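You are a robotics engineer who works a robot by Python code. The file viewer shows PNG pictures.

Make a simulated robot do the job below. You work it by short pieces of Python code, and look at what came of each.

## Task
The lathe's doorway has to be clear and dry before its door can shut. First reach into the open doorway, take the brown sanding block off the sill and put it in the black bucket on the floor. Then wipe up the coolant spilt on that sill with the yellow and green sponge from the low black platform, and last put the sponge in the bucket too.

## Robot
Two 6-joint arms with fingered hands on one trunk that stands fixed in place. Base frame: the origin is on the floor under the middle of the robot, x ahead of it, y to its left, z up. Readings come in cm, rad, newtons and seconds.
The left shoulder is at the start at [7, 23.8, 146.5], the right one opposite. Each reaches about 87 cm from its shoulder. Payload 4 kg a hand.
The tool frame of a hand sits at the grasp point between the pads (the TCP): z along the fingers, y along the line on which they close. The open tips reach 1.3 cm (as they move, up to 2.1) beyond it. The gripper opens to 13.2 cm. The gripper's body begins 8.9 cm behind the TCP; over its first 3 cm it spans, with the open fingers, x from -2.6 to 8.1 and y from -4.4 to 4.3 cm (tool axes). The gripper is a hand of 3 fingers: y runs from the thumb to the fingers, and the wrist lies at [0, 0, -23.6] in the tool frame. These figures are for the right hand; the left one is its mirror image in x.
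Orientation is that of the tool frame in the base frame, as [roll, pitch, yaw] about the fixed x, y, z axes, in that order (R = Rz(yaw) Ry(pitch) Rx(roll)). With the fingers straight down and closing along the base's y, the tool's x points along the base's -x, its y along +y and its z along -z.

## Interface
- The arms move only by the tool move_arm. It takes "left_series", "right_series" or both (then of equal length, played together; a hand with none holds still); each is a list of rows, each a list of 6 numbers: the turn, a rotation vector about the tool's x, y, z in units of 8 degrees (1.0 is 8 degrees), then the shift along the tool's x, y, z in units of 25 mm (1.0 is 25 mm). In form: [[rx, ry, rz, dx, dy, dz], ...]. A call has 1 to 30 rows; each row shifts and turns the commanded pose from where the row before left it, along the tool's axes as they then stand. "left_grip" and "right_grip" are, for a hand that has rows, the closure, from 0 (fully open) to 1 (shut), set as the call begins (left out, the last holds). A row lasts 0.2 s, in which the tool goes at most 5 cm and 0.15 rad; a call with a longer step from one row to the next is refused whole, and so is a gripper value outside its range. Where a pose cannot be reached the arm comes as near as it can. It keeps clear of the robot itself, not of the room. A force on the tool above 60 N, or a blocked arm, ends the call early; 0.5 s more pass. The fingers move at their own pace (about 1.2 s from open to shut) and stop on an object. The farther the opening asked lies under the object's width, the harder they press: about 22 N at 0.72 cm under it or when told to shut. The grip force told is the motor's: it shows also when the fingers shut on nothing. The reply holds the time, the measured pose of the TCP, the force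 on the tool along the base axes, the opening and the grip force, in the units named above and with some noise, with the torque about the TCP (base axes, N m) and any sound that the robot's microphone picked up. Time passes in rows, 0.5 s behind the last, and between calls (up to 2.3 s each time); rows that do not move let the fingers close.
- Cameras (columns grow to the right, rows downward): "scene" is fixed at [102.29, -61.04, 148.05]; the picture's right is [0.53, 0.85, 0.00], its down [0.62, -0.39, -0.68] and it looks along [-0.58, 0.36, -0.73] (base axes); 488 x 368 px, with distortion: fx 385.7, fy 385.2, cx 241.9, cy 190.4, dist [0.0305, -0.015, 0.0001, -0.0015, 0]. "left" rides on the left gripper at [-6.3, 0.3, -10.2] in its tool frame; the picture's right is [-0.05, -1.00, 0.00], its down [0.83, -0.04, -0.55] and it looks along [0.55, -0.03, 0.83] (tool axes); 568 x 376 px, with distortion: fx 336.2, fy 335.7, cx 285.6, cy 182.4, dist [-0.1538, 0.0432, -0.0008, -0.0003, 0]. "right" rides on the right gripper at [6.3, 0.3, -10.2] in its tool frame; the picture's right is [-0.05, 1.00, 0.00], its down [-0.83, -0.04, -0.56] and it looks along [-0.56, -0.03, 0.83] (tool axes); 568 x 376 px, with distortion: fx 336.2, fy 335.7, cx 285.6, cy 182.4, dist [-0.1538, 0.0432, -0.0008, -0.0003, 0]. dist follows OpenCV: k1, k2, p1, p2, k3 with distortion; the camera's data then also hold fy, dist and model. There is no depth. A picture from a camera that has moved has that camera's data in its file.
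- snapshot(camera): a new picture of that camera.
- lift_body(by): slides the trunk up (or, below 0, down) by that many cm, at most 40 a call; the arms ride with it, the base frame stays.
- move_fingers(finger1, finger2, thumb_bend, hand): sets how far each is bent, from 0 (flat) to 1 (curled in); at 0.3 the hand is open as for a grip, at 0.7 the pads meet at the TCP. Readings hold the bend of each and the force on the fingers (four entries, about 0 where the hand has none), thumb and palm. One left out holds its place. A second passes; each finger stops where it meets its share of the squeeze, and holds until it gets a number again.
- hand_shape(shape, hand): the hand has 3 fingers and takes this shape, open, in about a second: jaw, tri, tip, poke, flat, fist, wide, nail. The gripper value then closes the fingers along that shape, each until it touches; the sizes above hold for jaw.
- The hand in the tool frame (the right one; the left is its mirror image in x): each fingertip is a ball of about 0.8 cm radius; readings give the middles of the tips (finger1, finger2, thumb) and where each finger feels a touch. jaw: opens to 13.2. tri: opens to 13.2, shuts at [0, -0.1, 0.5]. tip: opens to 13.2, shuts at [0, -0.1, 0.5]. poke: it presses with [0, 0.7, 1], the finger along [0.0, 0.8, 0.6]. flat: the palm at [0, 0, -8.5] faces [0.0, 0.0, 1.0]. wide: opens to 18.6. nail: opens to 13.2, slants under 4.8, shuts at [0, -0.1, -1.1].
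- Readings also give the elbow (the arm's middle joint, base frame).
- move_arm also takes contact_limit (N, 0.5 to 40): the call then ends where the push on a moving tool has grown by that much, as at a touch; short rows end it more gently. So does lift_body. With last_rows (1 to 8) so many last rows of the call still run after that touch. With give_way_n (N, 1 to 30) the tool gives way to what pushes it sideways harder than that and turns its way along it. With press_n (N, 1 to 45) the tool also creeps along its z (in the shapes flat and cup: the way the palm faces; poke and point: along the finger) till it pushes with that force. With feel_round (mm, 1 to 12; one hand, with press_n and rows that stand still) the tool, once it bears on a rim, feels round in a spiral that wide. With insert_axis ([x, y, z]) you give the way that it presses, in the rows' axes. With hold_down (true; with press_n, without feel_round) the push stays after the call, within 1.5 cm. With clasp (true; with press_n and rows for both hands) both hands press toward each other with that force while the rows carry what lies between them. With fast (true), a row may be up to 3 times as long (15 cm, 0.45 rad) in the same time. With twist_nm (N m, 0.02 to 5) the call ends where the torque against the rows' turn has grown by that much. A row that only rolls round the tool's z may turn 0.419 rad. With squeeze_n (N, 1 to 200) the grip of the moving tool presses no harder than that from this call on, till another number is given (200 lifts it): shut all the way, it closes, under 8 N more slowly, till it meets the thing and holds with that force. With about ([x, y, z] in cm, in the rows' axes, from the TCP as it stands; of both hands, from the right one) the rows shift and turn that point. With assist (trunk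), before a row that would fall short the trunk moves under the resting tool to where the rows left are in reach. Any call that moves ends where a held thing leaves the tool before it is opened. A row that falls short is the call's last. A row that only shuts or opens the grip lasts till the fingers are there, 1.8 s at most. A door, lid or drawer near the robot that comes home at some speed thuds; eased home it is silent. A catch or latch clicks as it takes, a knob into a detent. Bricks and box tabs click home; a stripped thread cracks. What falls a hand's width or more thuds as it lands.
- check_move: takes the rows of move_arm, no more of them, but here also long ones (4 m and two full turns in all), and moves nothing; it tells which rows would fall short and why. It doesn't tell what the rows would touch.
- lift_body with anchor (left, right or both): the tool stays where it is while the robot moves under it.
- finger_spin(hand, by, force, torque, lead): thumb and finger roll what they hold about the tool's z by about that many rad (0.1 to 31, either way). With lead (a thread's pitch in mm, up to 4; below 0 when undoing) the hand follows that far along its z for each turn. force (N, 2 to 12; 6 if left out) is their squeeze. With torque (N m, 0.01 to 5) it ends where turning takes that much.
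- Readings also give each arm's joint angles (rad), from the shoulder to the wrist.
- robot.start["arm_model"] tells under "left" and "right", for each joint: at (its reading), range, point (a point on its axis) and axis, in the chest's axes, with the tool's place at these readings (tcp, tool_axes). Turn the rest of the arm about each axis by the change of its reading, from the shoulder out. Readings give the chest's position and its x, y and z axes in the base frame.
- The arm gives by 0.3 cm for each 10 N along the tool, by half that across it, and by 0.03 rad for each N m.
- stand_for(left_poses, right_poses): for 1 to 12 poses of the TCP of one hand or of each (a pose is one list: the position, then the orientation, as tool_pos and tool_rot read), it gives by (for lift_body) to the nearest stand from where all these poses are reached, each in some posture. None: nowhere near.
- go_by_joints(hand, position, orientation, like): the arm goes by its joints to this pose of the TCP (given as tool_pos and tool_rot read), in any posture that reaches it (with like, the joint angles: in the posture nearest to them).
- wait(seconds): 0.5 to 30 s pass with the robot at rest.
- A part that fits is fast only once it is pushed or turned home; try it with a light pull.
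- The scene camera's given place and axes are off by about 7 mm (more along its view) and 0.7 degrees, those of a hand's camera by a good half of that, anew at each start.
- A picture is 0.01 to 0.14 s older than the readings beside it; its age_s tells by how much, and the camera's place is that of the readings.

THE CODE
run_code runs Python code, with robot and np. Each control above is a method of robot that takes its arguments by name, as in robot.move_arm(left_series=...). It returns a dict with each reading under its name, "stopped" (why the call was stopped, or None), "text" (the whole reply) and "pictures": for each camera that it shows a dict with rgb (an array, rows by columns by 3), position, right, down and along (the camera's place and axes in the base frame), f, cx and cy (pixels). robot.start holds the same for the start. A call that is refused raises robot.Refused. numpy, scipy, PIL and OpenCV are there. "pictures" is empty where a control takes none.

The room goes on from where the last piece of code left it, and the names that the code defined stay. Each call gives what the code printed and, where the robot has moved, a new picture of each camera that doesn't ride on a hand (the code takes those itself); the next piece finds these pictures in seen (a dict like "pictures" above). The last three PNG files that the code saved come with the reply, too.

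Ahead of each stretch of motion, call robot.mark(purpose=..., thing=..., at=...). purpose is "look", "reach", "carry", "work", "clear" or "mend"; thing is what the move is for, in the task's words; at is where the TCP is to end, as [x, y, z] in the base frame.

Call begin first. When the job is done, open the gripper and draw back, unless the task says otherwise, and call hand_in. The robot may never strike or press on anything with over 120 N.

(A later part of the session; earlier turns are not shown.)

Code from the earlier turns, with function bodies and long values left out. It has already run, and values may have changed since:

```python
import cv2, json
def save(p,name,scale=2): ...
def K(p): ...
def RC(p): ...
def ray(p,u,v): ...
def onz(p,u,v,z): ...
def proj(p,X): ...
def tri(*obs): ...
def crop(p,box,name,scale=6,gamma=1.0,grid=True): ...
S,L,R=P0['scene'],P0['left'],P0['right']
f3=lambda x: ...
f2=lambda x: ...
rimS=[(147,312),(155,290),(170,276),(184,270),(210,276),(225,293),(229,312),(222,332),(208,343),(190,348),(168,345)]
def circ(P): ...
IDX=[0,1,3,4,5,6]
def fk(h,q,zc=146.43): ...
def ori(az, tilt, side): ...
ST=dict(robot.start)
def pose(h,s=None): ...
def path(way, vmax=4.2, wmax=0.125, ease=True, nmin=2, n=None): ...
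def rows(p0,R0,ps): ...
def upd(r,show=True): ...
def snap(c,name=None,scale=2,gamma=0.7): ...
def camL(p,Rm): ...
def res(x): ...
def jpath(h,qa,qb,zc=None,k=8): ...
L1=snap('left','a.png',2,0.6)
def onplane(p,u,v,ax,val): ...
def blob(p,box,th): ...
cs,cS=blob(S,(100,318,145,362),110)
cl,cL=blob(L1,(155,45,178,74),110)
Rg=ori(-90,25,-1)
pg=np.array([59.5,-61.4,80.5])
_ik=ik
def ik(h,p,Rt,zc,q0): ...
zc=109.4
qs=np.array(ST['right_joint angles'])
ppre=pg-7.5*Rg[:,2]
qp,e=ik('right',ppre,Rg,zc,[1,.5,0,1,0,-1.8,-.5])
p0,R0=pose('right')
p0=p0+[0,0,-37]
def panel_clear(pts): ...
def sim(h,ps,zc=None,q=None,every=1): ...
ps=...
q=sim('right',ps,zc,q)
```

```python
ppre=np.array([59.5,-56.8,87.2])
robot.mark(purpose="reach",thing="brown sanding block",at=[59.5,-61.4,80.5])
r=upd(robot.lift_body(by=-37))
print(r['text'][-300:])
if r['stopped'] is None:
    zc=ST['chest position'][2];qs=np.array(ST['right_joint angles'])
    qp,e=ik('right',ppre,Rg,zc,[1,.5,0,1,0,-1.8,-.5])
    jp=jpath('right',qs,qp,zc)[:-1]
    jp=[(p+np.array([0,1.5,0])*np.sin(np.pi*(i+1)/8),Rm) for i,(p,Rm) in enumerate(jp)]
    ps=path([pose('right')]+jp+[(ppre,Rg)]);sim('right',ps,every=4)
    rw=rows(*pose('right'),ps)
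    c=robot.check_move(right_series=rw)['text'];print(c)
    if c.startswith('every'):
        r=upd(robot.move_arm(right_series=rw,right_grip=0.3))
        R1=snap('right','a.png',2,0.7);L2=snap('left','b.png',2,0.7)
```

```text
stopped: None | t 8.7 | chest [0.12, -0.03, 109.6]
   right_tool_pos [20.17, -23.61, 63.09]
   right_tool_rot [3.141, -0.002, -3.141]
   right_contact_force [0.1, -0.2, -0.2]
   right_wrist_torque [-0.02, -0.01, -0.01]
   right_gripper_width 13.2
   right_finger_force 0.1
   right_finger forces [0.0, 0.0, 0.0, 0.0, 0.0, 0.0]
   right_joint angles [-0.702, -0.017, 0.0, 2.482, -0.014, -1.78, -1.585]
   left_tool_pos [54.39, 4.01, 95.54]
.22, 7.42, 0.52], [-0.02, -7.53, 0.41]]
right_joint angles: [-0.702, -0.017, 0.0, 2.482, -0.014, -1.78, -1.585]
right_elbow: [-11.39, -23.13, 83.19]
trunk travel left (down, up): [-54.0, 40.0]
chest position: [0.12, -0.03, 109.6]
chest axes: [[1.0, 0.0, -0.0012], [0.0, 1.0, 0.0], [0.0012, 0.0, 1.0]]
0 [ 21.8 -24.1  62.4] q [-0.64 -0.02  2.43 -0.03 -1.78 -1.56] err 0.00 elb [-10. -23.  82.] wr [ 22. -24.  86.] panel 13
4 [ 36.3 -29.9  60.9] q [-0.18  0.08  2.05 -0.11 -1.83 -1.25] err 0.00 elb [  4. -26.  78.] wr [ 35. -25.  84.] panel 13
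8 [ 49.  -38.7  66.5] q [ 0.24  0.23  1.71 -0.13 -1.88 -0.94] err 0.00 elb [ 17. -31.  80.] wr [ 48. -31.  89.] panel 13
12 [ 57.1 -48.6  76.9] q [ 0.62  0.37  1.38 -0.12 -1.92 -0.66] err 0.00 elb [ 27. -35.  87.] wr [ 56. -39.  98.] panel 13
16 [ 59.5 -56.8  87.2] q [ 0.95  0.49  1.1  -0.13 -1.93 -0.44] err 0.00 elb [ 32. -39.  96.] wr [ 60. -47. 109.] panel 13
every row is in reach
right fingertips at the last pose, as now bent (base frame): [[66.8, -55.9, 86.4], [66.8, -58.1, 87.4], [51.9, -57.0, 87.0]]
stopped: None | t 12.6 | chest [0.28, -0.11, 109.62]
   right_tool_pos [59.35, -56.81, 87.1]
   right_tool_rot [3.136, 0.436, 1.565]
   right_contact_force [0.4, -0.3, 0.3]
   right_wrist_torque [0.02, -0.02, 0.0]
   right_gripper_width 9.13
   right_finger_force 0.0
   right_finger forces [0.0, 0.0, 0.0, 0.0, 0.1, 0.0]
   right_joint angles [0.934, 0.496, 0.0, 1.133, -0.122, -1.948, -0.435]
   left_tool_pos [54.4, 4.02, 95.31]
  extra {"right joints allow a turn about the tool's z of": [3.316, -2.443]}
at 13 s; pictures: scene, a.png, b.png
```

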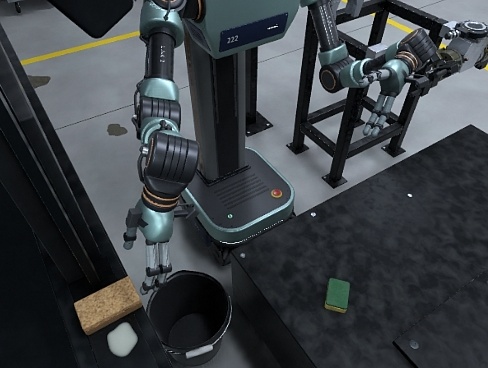

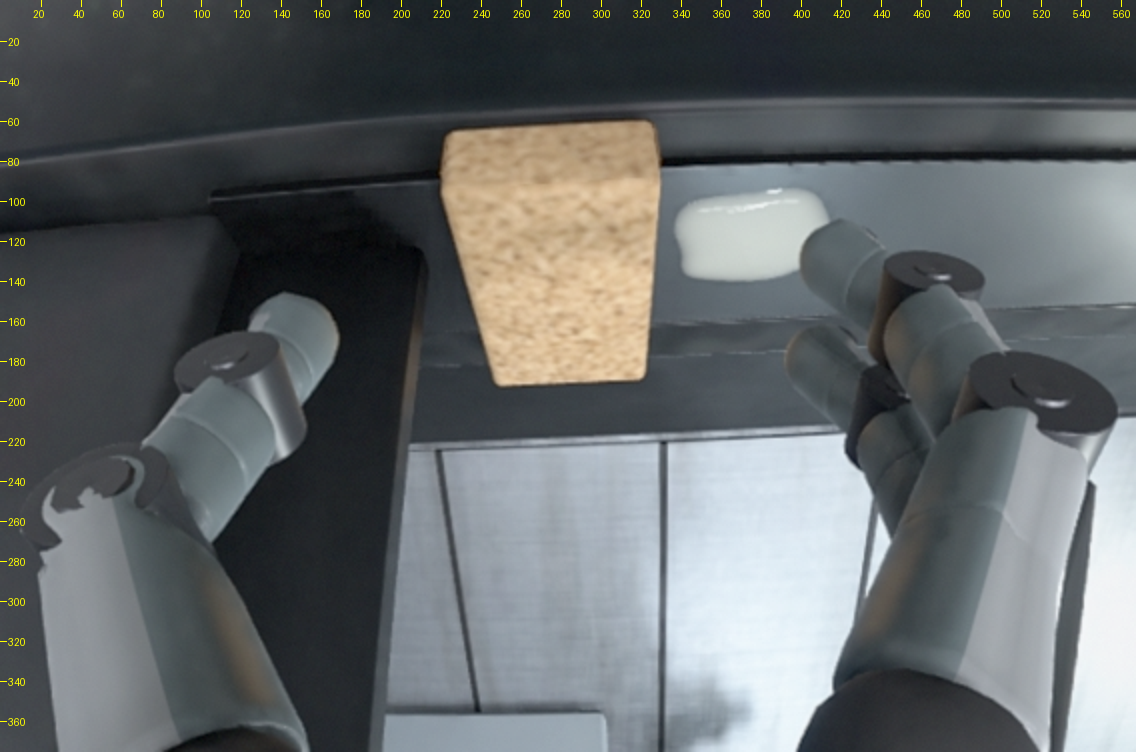

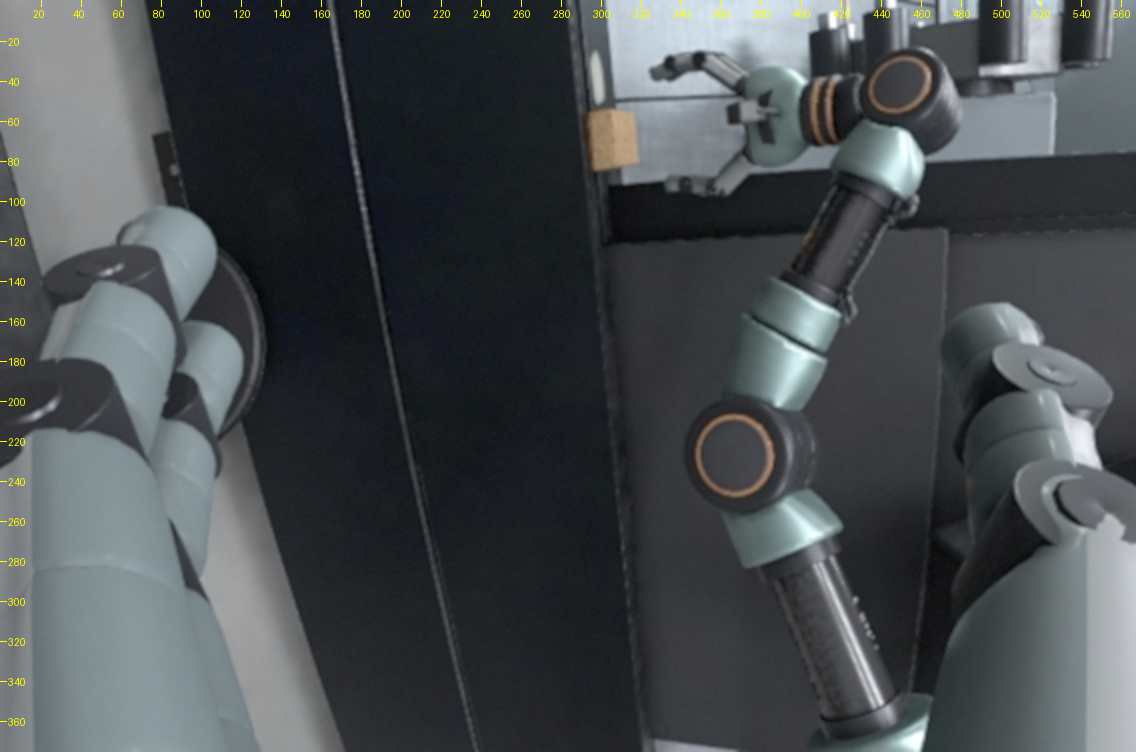

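```python
obs=[('xmax out',(141,300.5),(164,75.5),(330,87)),('xmin out',(127.7,275),(167.5,101.3),(219.5,92)),('xmin in',(73.3,302.5),(192.3,96.3),(246.5,192.5)),('xmax in',(82.5,329),(188.7,73.5),(322,188.5)),('bot xmax out',(142,306),(156,76.2),(327,59))]
for n,a,b,c in obs: print(n,tri((S,*a),(R1,*c)),tri((S,*a),(L1,*b),(R1,*c)))
cr,cR=blob(R1,(333,88,402,145),165)
for z in [77.5,78,78.5,79]:
    print(z,'top',[onz(R1,*o[3],z+2.6).round(1)[:2] for o in obs[:4]],'bot',onz(R1,327,59,z).round(1),onz(R1,222,65,z).round(1),'door',onz(R1,210,124,z).round(1),'sill',[onz(R1,*uv,z).round(1)[:2] for uv in [(104,100),(420,80),(420,156)]],'pud',[onz(R1,*uv,z).round(1)[:2] for uv in [(337,115),(390,93),(414,105),(365,139)]])
crop(L2,(275,10,375,110),'a.png',10,0.6)
```

```text
xmax out (array([ 62.1 , -58.92,  79.95]), [0.43, 0.43]) (array([ 62.31, -58.92,  80.61]), [0.55, 0.52, 0.6])
xmin out (array([ 55.99, -58.88,  80.22]), [0.09, 0.09]) (array([ 56.03, -58.9 ,  80.54]), [0.24, 0.33, 0.19])
xmin in (array([ 55.94, -69.6 ,  80.16]), [0.23, 0.23]) (array([ 56.15, -69.62,  80.84]), [0.45, 0.74, 0.58])
xmax in (array([ 61.94, -69.68,  80.08]), [0.23, 0.23]) (array([ 62.29, -69.67,  80.84]), [0.35, 0.81, 0.76])
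bot xmax out (array([ 62.07, -59.04,  77.6 ]), [0.28, 0.28]) (array([ 62.35, -59.01,  78.22]), [0.31, 0.44, 0.55])
77.5 top [array([ 61.8, -59.2]), array([ 55.9, -59.1]), array([ 55.7, -70. ]), array([ 61.8, -69.9])] bot [ 61.9 -59.4  77.5] [ 55.7 -59.3  77.5] door [ 53.8 -64.4  77.5] sill [array([ 47.3, -61.3]), array([ 68. , -61.3]), array([ 70.4, -69.8])] pud [array([ 62.8, -64.3]), array([ 66.2, -62.3]), array([ 68.2, -63.5]), array([ 65.2, -67.1])]
78 top [array([ 61.7, -58.7]), array([ 56. , -58.6]), array([ 55.9, -69.1]), array([ 61.7, -69.1])] bot [ 61.8 -59.   78. ] [ 55.9 -58.9  78. ] door [ 54.  -63.9  78. ] sill [array([ 47.6, -60.8]), array([ 67.7, -60.8]), array([ 70., -69.])] pud [array([ 62.7, -63.7]), array([ 66. , -61.8]), array([ 67.9, -63. ]), array([ 65. , -66.5])]
78.5 top [array([ 61.6, -58.2]), array([ 56.2, -58.1]), array([ 56. , -68.2]), array([ 61.6, -68.2])] bot [ 61.8 -58.6  78.5] [ 56.  -58.6  78.5] door [ 54.2 -63.3  78.5] sill [array([ 48. , -60.4]), array([ 67.4, -60.4]), array([ 69.7, -68.3])] pud [array([ 62.6, -63.2]), array([ 65.8, -61.4]), array([ 67.6, -62.5]), array([ 64.9, -65.8])]
79 top [array([ 61.6, -57.8]), array([ 56.3, -57.7]), array([ 56.2, -67.4]), array([ 61.5, -67.3])] bot [ 61.7 -58.2  79. ] [ 56.1 -58.2  79. ] door [ 54.4 -62.8  79. ] sill [array([ 48.4, -59.9]), array([ 67.2, -59.9]), array([ 69.4, -67.6])] pud [array([ 62.5, -62.6]), array([ 65.6, -60.9]), array([ 67.4, -62. ]), array([ 64.7, -65.2])]
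at 13 s; pictures: a.png
```

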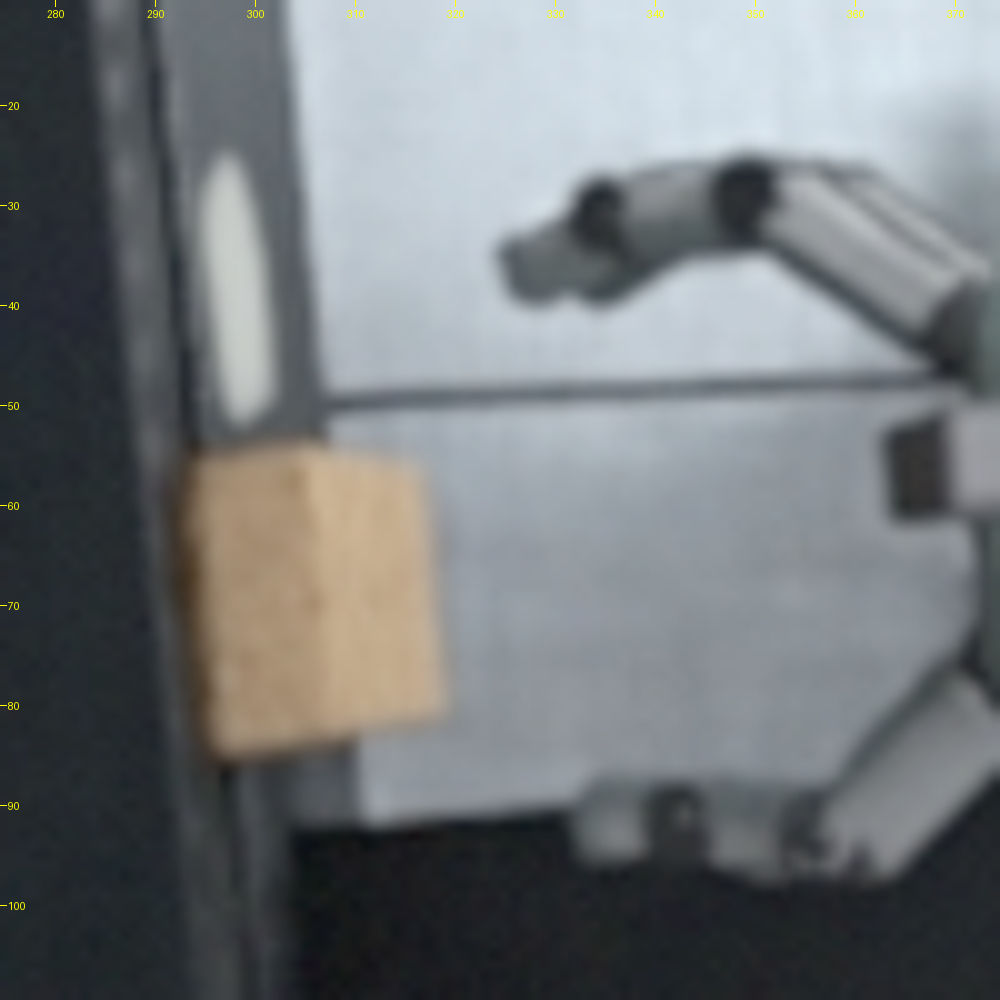

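```python
def tips(h='right'):
    p,Rm=pose(h);return np.array(ST[h+'_fingertips'])@Rm.T+p
T=tips();print(T.round(2),proj(L2,T).round(1),proj(R1,T).round(1),proj(seen['scene'],T).round(1))
for n,a,b in [('top xmax out',(305,54),(330,87)),('top xmin out',(308,83),(219.5,92)),('top xmin in',(319.3,81),(246.5,192.5)),('top xmax in',(316.8,55.5),(322,188.5)),('bot xmax',(292.5,55),(327,59)),('bot xmin',(295.5,85.5),(222,65))]:
    print(n,tri((L2,*a),(R1,*b)))
crop(seen['scene'],(100,190,200,310),'a.png',8,0.7)
```

```text
[[ 64.76 -55.97  86.1 ]
 [ 64.74 -58.1   87.14]
 [ 53.87 -56.89  86.67]] [[323.4  37.6]
 [330.3  37.9]
 [331.4  91.1]] [[433.4 133.1]
 [422.8 187.9]
 [142.2 175.2]] [[153.8 286.3]
 [141.2 289.2]
 [126.1 244. ]]
top xmax out (array([ 61.85, -57.91,  81.48]), [0.27, 0.27])
top xmin out (array([ 56.14, -57.8 ,  81.53]), [0.14, 0.14])
top xmin in (array([ 56.19, -66.33,  82.26]), [0.15, 0.15])
top xmax in (array([ 61.72, -66.17,  82.29]), [0.27, 0.27])
bot xmax (array([ 62.03, -58.57,  78.54]), [0.27, 0.27])
bot xmin (array([ 55.85, -58.61,  78.48]), [0.12, 0.12])
at 13 s; pictures: a.png
```

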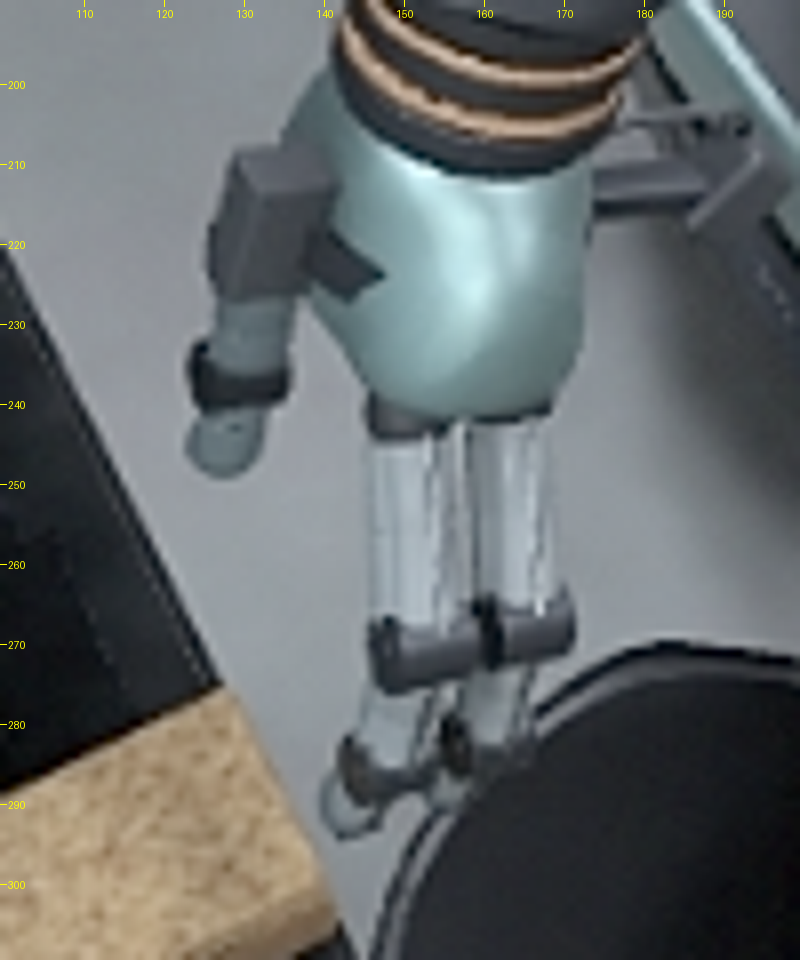

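```python
def fix(p,du,dv):
    q=dict(p);q['cx']=p['cx']+du;q['cy']=p['cy']+dv;return q
Sx=fix(S,1.6,1.0)
pg=np.array([58.9,-61.8,79.65])
robot.mark(purpose="reach",thing="brown sanding block",at=[float(v) for v in pg])
ps=path([pose('right'),(pg,Rg)],vmax=2.2)
r=upd(robot.move_arm(right_series=rows(*pose('right'),ps)))
R2=snap('right','a.png',2,0.7)
if r['stopped'] is None and np.linalg.norm(r['right_contact_force'])<3:
    r=upd(robot.move_arm(right_series=[[0]*6],right_grip=1.0,squeeze_n=16))
    print(tips().round(2))
    R3=snap('right','b.png',2,0.7)
```

```text
stopped: None | t 15.0 | chest [0.27, -0.12, 109.63]
   right_tool_pos [58.78, -61.89, 79.91]
   right_tool_rot [3.141, 0.433, 1.577]
   right_contact_force [0.4, 0.4, -0.9]
   right_wrist_torque [0.01, 0.01, 0.02]
   right_gripper_width 9.13
   right_finger_force 0.0
   right_finger forces [0.1, 0.1, 0.1, 0.0, 0.1, 0.0]
   right_joint angles [0.869, 0.562, 0.0, 0.956, -0.044, -1.717, -0.431]
   left_tool_pos [54.39, 4.01, 95.32]
  extra {"right joints allow a turn about the tool's z of": [3.316, -2.443]}
stopped: None | t 17.3 | chest [0.28, -0.13, 109.63]
   right_tool_pos [58.8, -61.88, 79.89]
   right_tool_rot [-3.14, 0.433, 1.577]
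   right_contact_force [1.1, 0.5, 0.4]
   right_wrist_torque [0.03, 0.02, 0.0]
   right_gripper_width 5.68
   right_finger_force 16.5
   right_finger forces [7.6, 7.7, 0.0, 0.0, 15.2, 0.0]
   right_joint angles [0.869, 0.562, 0.0, 0.955, -0.044, -1.717, -0.431]
   left_tool_pos [54.41, 4.01, 95.32]
  extra {'left_mean force': [-0.03, -0.11, -0.01], 'right_mean force': [-0.19, 0.08, -0.06], 'right_touch': [[1.12, 2.87, 0.52], [-1.18, 2.92, 0.55], [0.02, -3.27, 0.37]], "right joints allow a turn about the tool's z of": [3.316, -2.443]}
[[ 62.21 -60.97  78.9 ]
 [ 62.33 -63.15  79.98]
 [ 54.94 -62.08  79.46]]
at 17 s; pictures: scene, a.png, b.png
```

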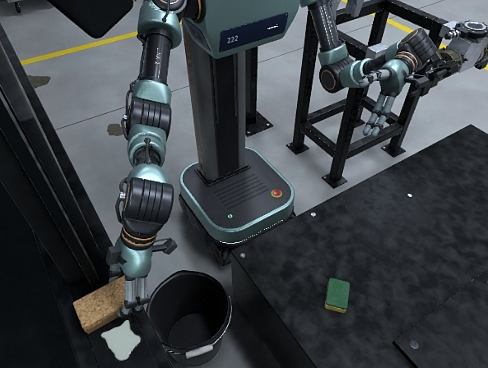

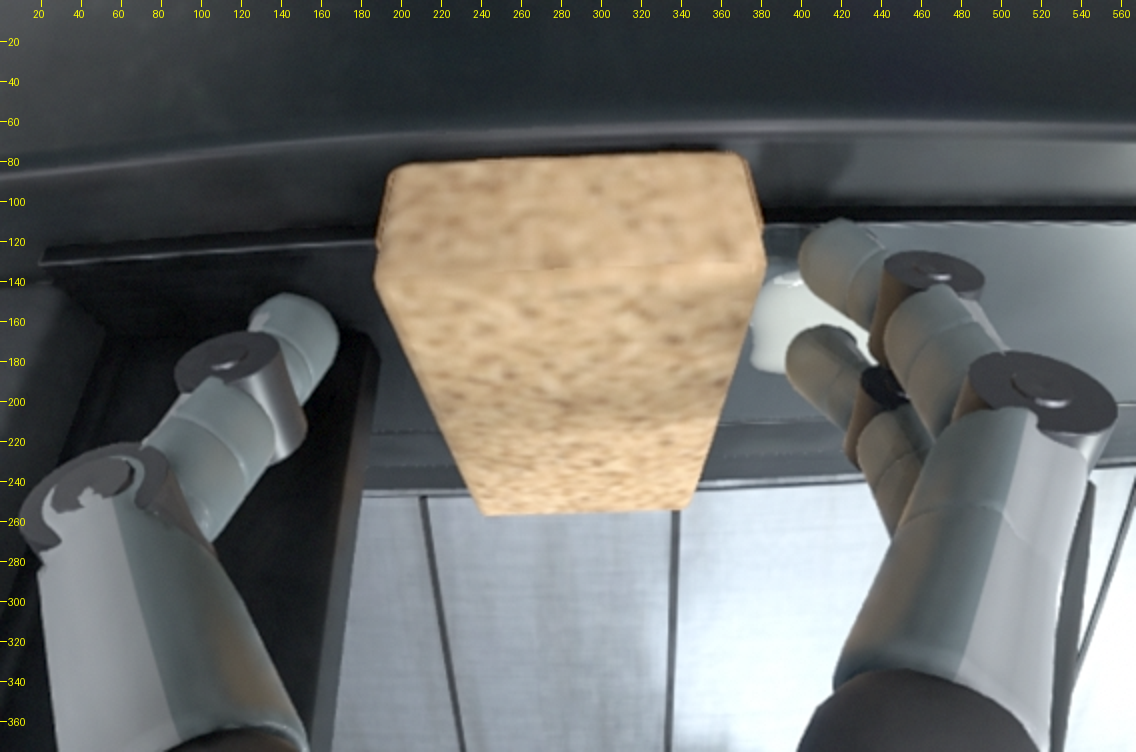

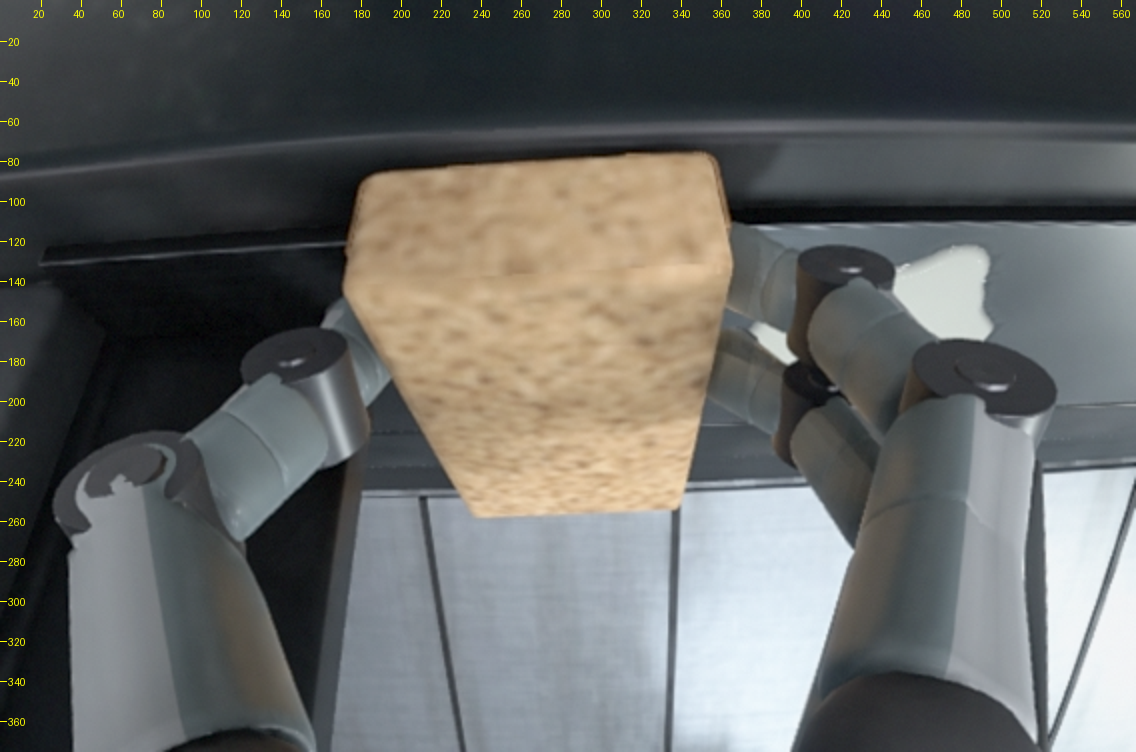

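```python
p0,R0=pose('right');Pg,Rgm=p0.copy(),R0.copy()
Rb=ori(-50,8,-1);pb=np.array([41.5,-44.2,46.])
robot.mark(purpose="carry",thing="brown sanding block to the black bucket",at=[41.5,-44.2,5.5])
ps=path([(p0,R0),(p0+[0.4,0.8,2.6],R0),(np.array([59,-53,82.6]),ori(-88,26,-1)),(np.array([57,-47,80.5]),ori(-75,28,-1)),(np.array([51,-44.5,70.]),ori(-60,20,-1)),(pb,Rb)],vmax=3.6)
sim('right',ps,every=3)
# clearance of the block's corners from ledge / door
BC=np.array([[x,y,z] for x in(55.6,61.6) for y in(-59.1,-69.8) for z in(77.6,80.2)]);BCt=(BC-Pg)@Rgm
for p,Rm in ps[:10]:
    c=BCt@Rm.T+p;print('ymin %.1f zmin %.1f xmin %.1f'%(c[:,1].min(),c[:,2].min(),c[:,0].min()))
rw=rows(p0,R0,ps);c=robot.check_move(right_series=rw)['text'];print(c)
```

```text
0 [ 59.  -61.6  81.4] q [ 0.91  0.55  0.94 -0.06 -1.74 -0.44] err 0.00 elb [ 30. -41.  95.] wr [ 59. -52. 103.] panel 13
3 [ 59.  -52.7  82.6] q [ 0.79  0.43  1.25 -0.14 -1.93 -0.4 ] err 0.00 elb [ 30. -37.  91.] wr [ 59. -42. 104.] panel 13
6 [ 55.3 -45.8  77.9] q [ 0.49  0.39  1.64 -0.05 -1.95 -0.52] err 0.00 elb [ 24. -36.  85.] wr [ 52. -36.  99.] panel 13
9 [ 50.5 -44.5  69. ] q [ 0.22  0.48  1.73  0.19 -1.77 -0.54] err 0.00 elb [ 16. -39.  83.] wr [ 47. -38.  91.] panel 13
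12 [ 46.4 -44.3  59.7] q [ 0.05  0.49  1.64  0.28 -1.55 -0.58] err 0.00 elb [ 11. -39.  82.] wr [ 43. -39.  83.] panel 13
15 [ 42.8 -44.2  50.2] q [-0.01  0.45  1.42  0.32 -1.31 -0.71] err 0.00 elb [ 10. -38.  81.] wr [ 40. -41.  73.] panel 13
17 [ 41.5 -44.2  46. ] q [ 0.    0.42  1.27  0.33 -1.2  -0.79] err 0.00 elb [ 10. -37.  80.] wr [ 39. -42.  69.] panel 13
ymin -69.6 zmin 79.1 xmin 55.8
ymin -67.5 zmin 80.2 xmin 56.0
ymin -64.1 zmin 80.3 xmin 55.9
ymin -60.8 zmin 80.2 xmin 55.7
ymin -57.9 zmin 79.5 xmin 54.7
ymin -55.6 zmin 78.1 xmin 53.2
ymin -54.3 zmin 75.6 xmin 51.3
ymin -53.6 zmin 72.6 xmin 49.5
ymin -53.1 zmin 69.3 xmin 47.9
ymin -52.9 zmin 66.0 xmin 46.3
every row is in reach
right fingertips at the last pose, as now bent (base frame): [[43.5, -41.2, 45.3], [45.1, -42.9, 45.6], [38.6, -46.7, 45.6]]
at 17 s; pictures: scene
```

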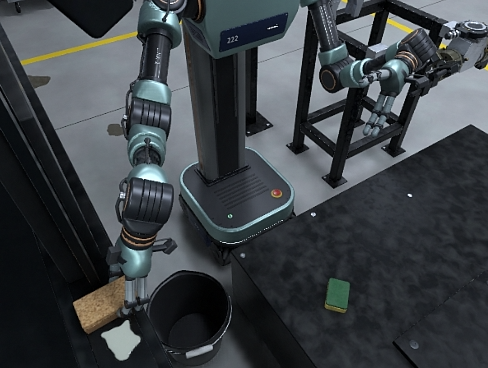

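```python
r=upd(robot.move_arm(right_series=rw))
R4=snap('right','a.png',2,0.6);S4=snap('scene');crop(S4,(60,200,260,368),'b.png',6,0.6)
```

```text
stopped: None | t 22.0 | chest [0.26, -0.16, 109.6]
   right_tool_pos [41.56, -44.26, 45.97]
   right_tool_rot [-3.136, 0.144, 2.262]
   right_contact_force [-0.1, -0.2, -0.2]
   right_wrist_torque [0.02, 0.03, 0.04]
   right_gripper_width 5.65
   right_finger_force 15.5
   right_finger forces [7.6, 7.7, 0.1, 0.1, 15.2, 0.1]
   right_joint angles [-0.002, 0.417, 0.0, 1.286, 0.323, -1.208, -0.777]
   left_tool_pos [54.4, 4.04, 95.31]
  extra {'right_touch': [[1.08, 2.91, 0.5], [-1.2, 2.89, 0.51], [0.0, -3.28, 0.43]], "right joints allow a turn about the tool's z of": [3.665, -2.094]}
at 22 s; pictures: scene, a.png, b.png
```

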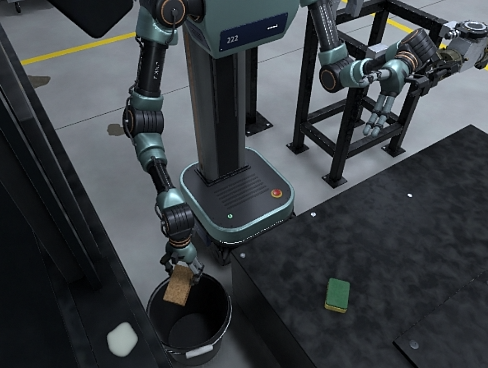

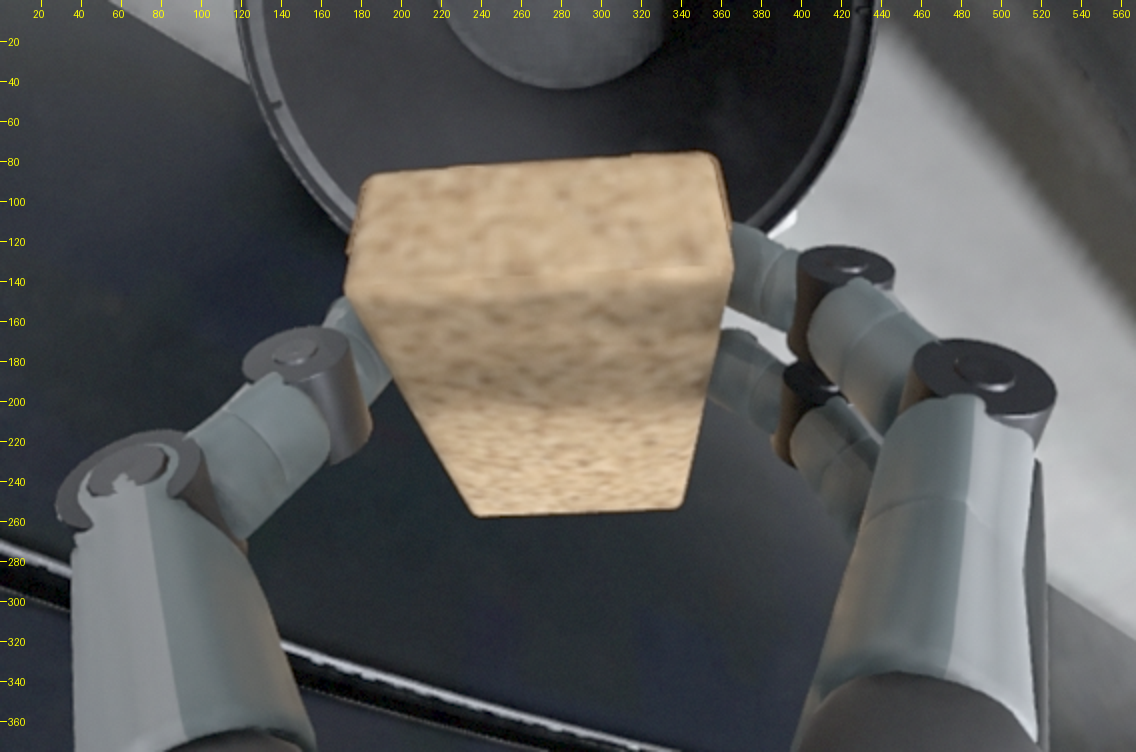

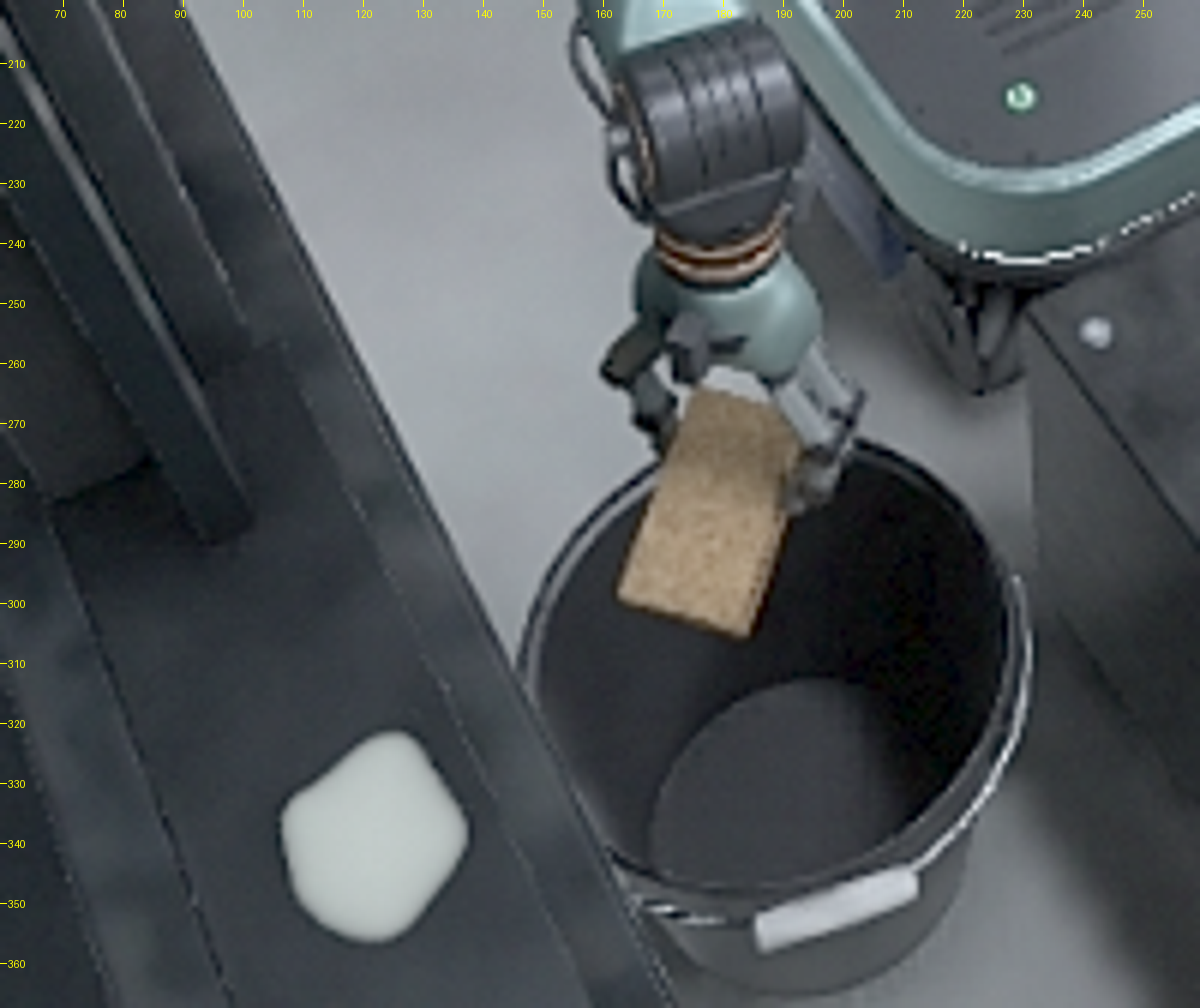

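```python
for z in[0.5,1.5]: print('bottom',circ([onz(R4,*uv,z) for uv in [(225,13),(240,31),(260,41),(283,43.5),(310,37),(328,22)]]))
for z in[25,26,27]: print('rim',circ([onz(R4,*uv,z) for uv in [(117,0),(125,45),(145,85),(172,115),(385,112),(415,75),(432,35),(437,0)]]),circ([onz(Sx,*uv,z) for uv in rimS]))
p,Rm=pose('right');c=BCt@Rm.T+p;print(c.round(1),np.linalg.norm(c[:,:2]-[41.7,-44.5],axis=1).round(1))
```

```text
bottom (array([ 41.9, -45.8]), np.float64(9.7))
bottom (array([ 41.8, -45.6]), np.float64(9.5))
rim (array([ 41.7, -45.6]), np.float64(13.9)) (array([ 40.6, -44.5]), np.float64(14.0))
rim (array([ 41.6, -45.3]), np.float64(13.5)) (array([ 41.1, -44.6]), np.float64(13.9))
rim (array([ 41.4, -45.1]), np.float64(13.0)) (array([ 41.6, -44.7]), np.float64(13.8))
[[ 37.  -43.7  44.6]
 [ 37.5 -44.3  47.1]
 [ 43.4 -51.7  41.5]
 [ 43.9 -52.2  44. ]
 [ 41.6 -39.9  44.6]
 [ 42.1 -40.5  47. ]
 [ 48.1 -47.9  41.5]
 [ 48.6 -48.4  44. ]] [4.8 4.2 7.4 8.1 4.6 4.  7.2 7.9]
at 22 s; pictures: none, as the robot has not moved
```

```python
robot.mark(purpose="carry",thing="brown sanding block into the black bucket",at=[42.0,-45.0,5.3])
r=upd(robot.lift_body(by=-35))
if r['stopped'] is None and np.linalg.norm(r['right_contact_force'])<3:
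    p0,R0=pose('right')
    ps=path([(p0,R0),(np.array([42.0,-45.0,7.5]),Rb),(np.array([42.0,-45.0,4.2]),Rb)],vmax=0.8,ease=False)
    r=upd(robot.move_arm(right_series=rows(p0,R0,ps),contact_limit=3))
R5=snap('right','a.png',2,0.6)
```

```text
stopped: None | t 26.9 | chest [0.21, -0.11, 74.68]
   right_tool_pos [41.61, -44.1, 11.07]
   right_tool_rot [-3.136, 0.144, 2.262]
   right_contact_force [-0.5, -0.6, -0.6]
   right_wrist_torque [-0.03, 0.01, 0.02]
   right_gripper_width 5.65
   right_finger_force 16.2
   right_finger forces [7.7, 7.6, 0.1, 0.0, 15.2, 0.0]
   right_joint angles [0.0, 0.415, 0.0, 1.281, 0.321, -1.206, -0.777]
   left_tool_pos [54.34, 4.02, 60.46]
  extra {'right_touch': [[1.1, 2.86, 0.53], [-1.23, 2.89, 0.45], [-0.01, -3.28, 0.42]]}
stopped: None | t 30.1 | chest [0.21, -0.1, 74.68]
   right_tool_pos [41.94, -45.03, 4.23]
   right_tool_rot [3.139, 0.138, 2.27]
   right_contact_force [-1.0, 0.2, 1.3]
   right_wrist_torque [-0.13, -0.01, -0.02]
   right_gripper_width 5.65
   right_finger_force 15.8
   right_finger forces [7.2, 8.8, 0.0, 0.0, 16.0, 0.1]
   right_joint angles [0.155, 0.351, 0.0, 0.867, 0.3, -0.953, -0.904]
   left_tool_pos [54.33, 4.03, 60.42]
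  extra {'right_touch': [[1.09, 2.94, 0.43], [-1.2, 2.9, 0.55], [-0.04, -3.27, 0.36]], "right joints allow a turn about the tool's z of": [3.84, -2.094]}
at 30 s; pictures: scene, a.png
```

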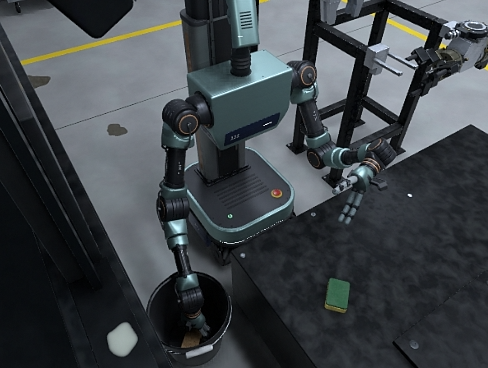

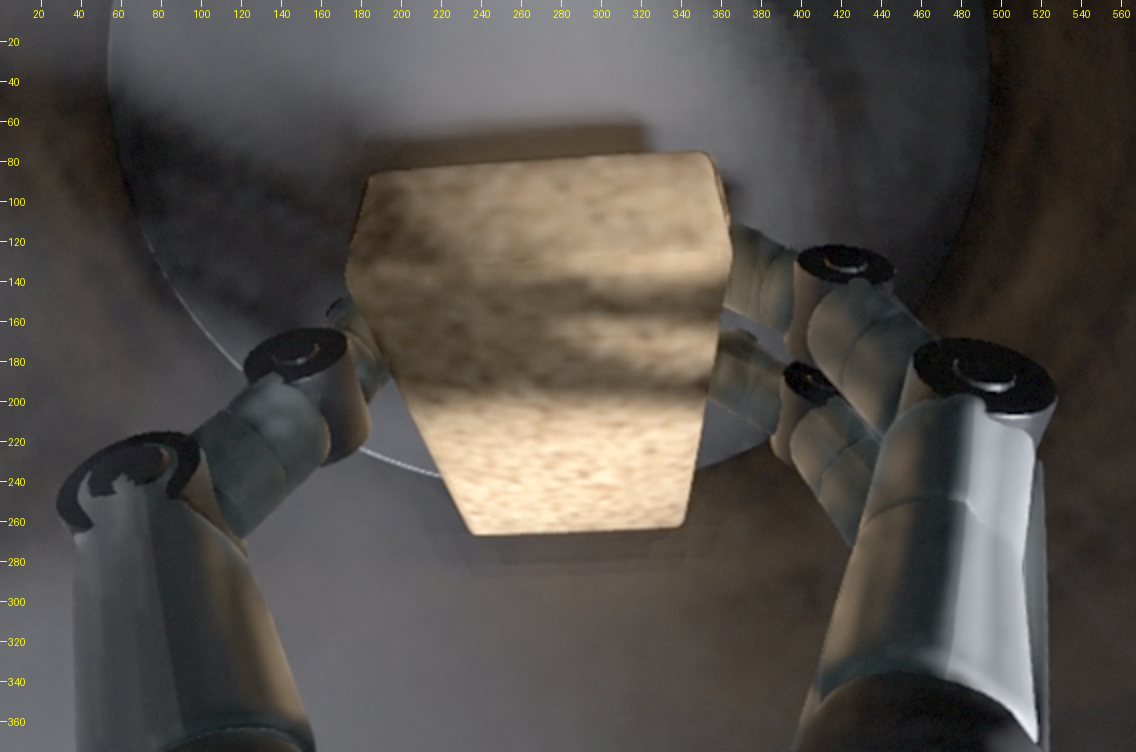

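```python
robot.mark(purpose="clear",thing="brown sanding block, left in the bucket",at=[42.0,-45.0,18.2])
r=upd(robot.move_arm(right_series=[[0]*6],right_grip=0.3))
r=upd(robot.lift_body(by=14))
R6=snap('right','a.png',2,0.6);L3=snap('left','b.png',2,0.7)
cS_=np.array([onz(Sx,*x,38.4) for x in [(328.5,276.3),(350.2,282),(346.5,309),(325,303)]]);print(cS_.mean(0),tri((Sx,337.6,292.6),(R,362.8,200)))
Rs_=ori(41.6,35,-1);psg=np.array([68.2,-5.0,37.9]);pspre=psg-8.5*Rs_[:,2]
p0,R0=pose('right')
ps=path([(p0,R0),(np.array([42.3,-44.8,33.]),ori(-45,8,-1)),(np.array([48,-37,44.]),ori(-18,18,-1)),(np.array([57,-21,48.]),ori(18,30,-1)),(pspre,Rs_)])
sim('right',ps,every=2)
rw=rows(p0,R0,ps);print(robot.check_move(right_series=rw)['text'])
```

```text
stopped: None | t 31.6 | chest [0.22, -0.11, 74.68]
   right_tool_pos [42.03, -45.03, 4.16]
   right_tool_rot [3.14, 0.135, 2.271]
   right_contact_force [0.2, 0.4, -0.6]
   right_wrist_torque [0.0, 0.03, -0.02]
   right_gripper_width 8.89
   right_finger_force 0.0
   right_finger forces [0.0, 0.1, 0.0, 0.0, 0.0, 0.0]
   right_joint angles [0.157, 0.349, 0.0, 0.862, 0.304, -0.951, -0.908]
   left_tool_pos [54.34, 4.02, 60.41]
  extra {'left_mean force': [0.02, 0.0, 0.01], 'right_mean force': [-0.15, 0.14, 0.21], "right joints allow a turn about the tool's z of": [3.84, -2.094]}
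stopped: None | t 33.9 | chest [0.25, 0.01, 88.2]
   right_tool_pos [42.0, -45.05, 18.02]
   right_tool_rot [3.14, 0.135, 2.271]
   right_contact_force [-0.7, -0.9, -0.6]
   right_wrist_torque [0.04, -0.03, 0.0]
   right_gripper_width 8.89
   right_finger_force 0.0
   right_finger forces [0.0, 0.0, 0.0, 0.1, 0.1, 0.0]
   right_joint angles [0.147, 0.354, 0.0, 0.894, 0.305, -0.972, -0.901]
   left_tool_pos [54.42, 4.06, 74.36]
[67.62179266 -4.65206905 38.4       ] (array([67.94, -5.22, 39.09]), [0.12, 0.12])
0 [ 42.  -45.   19.9] q [ 0.11  0.37  0.99  0.32 -1.04 -0.89] err 0.00 elb [ 13. -35.  59.] wr [ 40. -43.  43.] panel 30
2 [ 42.1 -45.   27.6] q [-0.01  0.47  1.37  0.39 -1.28 -0.82] err 0.00 elb [ 10. -38.  60.] wr [ 40. -43.  51.] panel 30
4 [ 42.7 -44.3  35.4] q [-0.08  0.59  1.65  0.48 -1.43 -0.82] err 0.00 elb [  8. -42.  61.] wr [ 40. -42.  59.] panel 30
6 [ 45.7 -40.3  41.5] q [-0.04  0.56  1.84  0.43 -1.54 -0.97] err 0.00 elb [  9. -41.  61.] wr [ 40. -38.  64.] panel 30
8 [ 49.  -35.3  44.8] q [ 0.03  0.42  1.91  0.33 -1.59 -1.21] err 0.00 elb [ 11. -37.  59.] wr [ 41. -34.  67.] panel 30
10 [ 52.3 -29.6  46.8] q [ 0.09  0.26  1.92  0.26 -1.59 -1.48] err 0.00 elb [ 13. -32.  58.] wr [ 43. -30.  68.] panel 30
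12 [ 55.8 -23.1  47.9] q [ 0.17  0.08  1.87  0.2  -1.55 -1.76] err 0.00 elb [ 15. -26.  57.] wr [ 45. -26.  69.] panel 30
14 [ 59.8 -16.2  47.4] q [ 0.27 -0.06  1.69  0.19 -1.46 -2.02] err 0.00 elb [ 18. -22.  58.] wr [ 49. -22.  67.] panel 30
16 [63.6 -9.8 45.5] q [ 0.39 -0.14  1.42  0.23 -1.34 -2.23] err 0.00 elb [ 22. -19.  60.] wr [ 53. -18.  65.] panel 30
17 [64.6 -8.2 44.9] q [ 0.43 -0.16  1.34  0.24 -1.3  -2.27] err 0.00 elb [ 23. -19.  61.] wr [ 54. -17.  64.] panel 30
every row is in reach
right fingertips at the last pose, as now bent (base frame): [[60.3, -4.5, 43.9], [61.7, -3.2, 45.3], [68.2, -12.0, 44.7]]
at 34 s; pictures: scene, a.png, b.png
```

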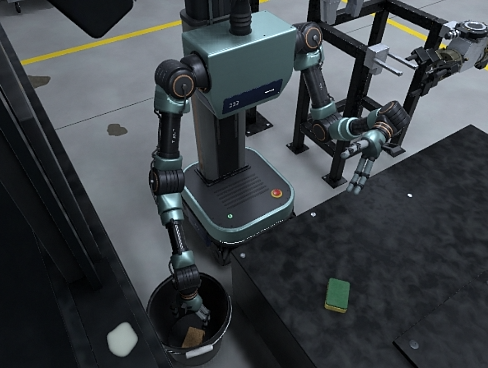

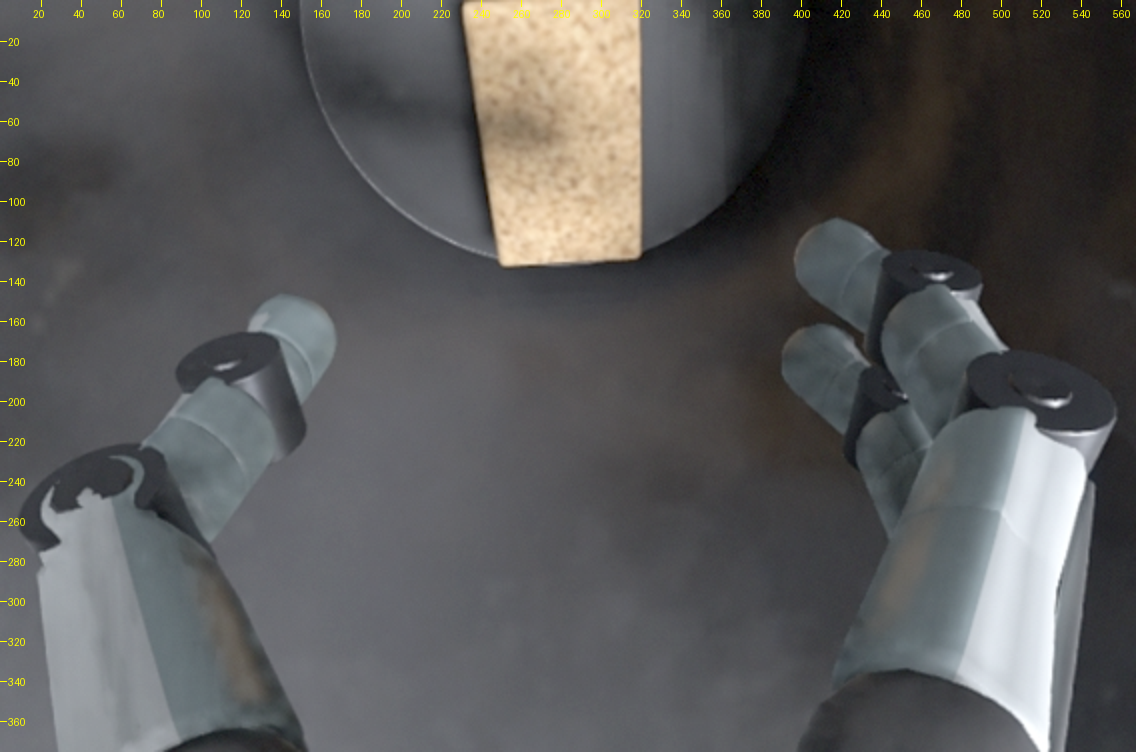

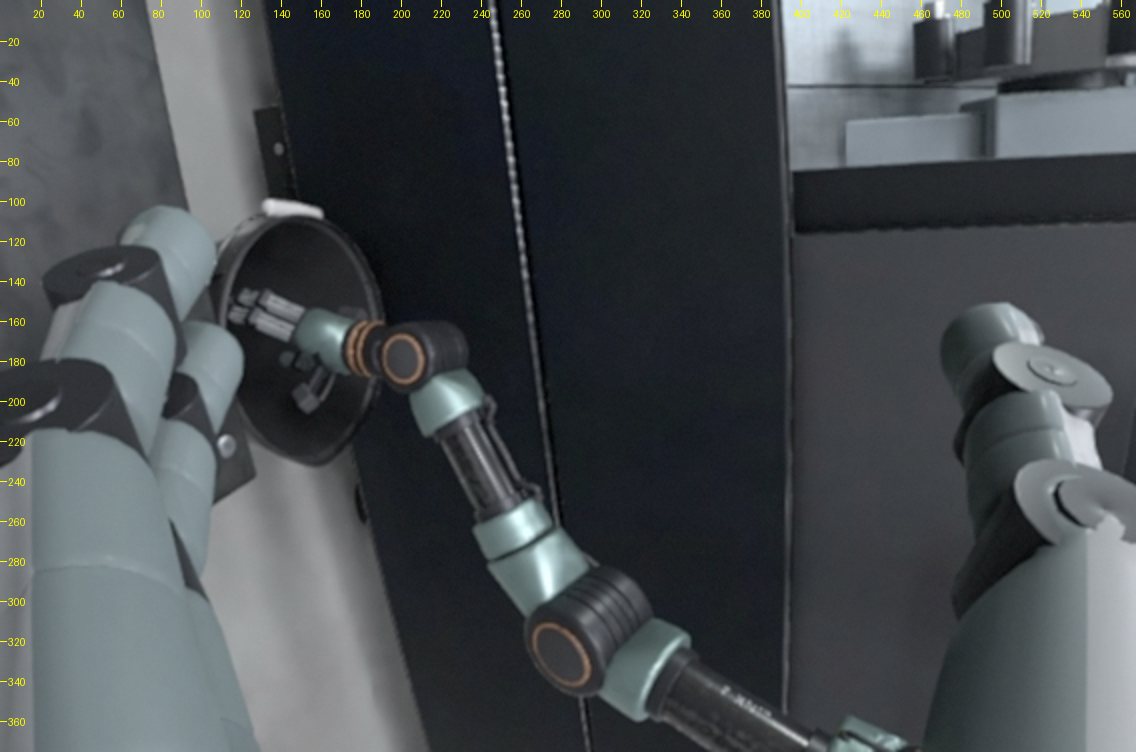

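```python
robot.mark(purpose="reach",thing="yellow and green sponge",at=[68.2,-5.0,37.9])
r=upd(robot.move_arm(right_series=rw,right_grip=0.0))
R7=snap('right','a.png',2,0.7);S7=snap('scene');crop(S7,(280,210,380,330),'b.png',8,0.7)
T=tips();print(T.round(2),proj(R7,T).round(1),proj(S7,T).round(1))
```

```text
stopped: None | t 38.0 | chest [0.28, 0.06, 88.18]
   right_tool_pos [64.42, -7.89, 45.09]
   right_tool_rot [-3.139, 0.611, -2.406]
   right_contact_force [-0.8, -0.3, -1.0]
   right_wrist_torque [0.0, -0.03, 0.03]
   right_gripper_width 13.22
   right_finger_force 0.2
   right_finger forces [0.1, 0.1, 0.0, 0.1, 0.1, 0.0]
   right_joint angles [0.421, -0.164, 0.0, 1.37, 0.236, -1.314, -2.278]
   left_tool_pos [54.29, 4.07, 74.46]
  extra {"right joints allow a turn about the tool's z of": [5.236, -0.698]}
[[ 58.98  -2.82  43.85]
 [ 60.41  -1.59  45.36]
 [ 69.69 -13.37  44.79]] [[485.2 127.8]
 [470.3 184.5]
 [ 92.2 177.3]] [[324.9 258.8]
 [331.7 257.7]
 [321.8 300.4]]
at 38 s; pictures: scene, a.png, b.png
```

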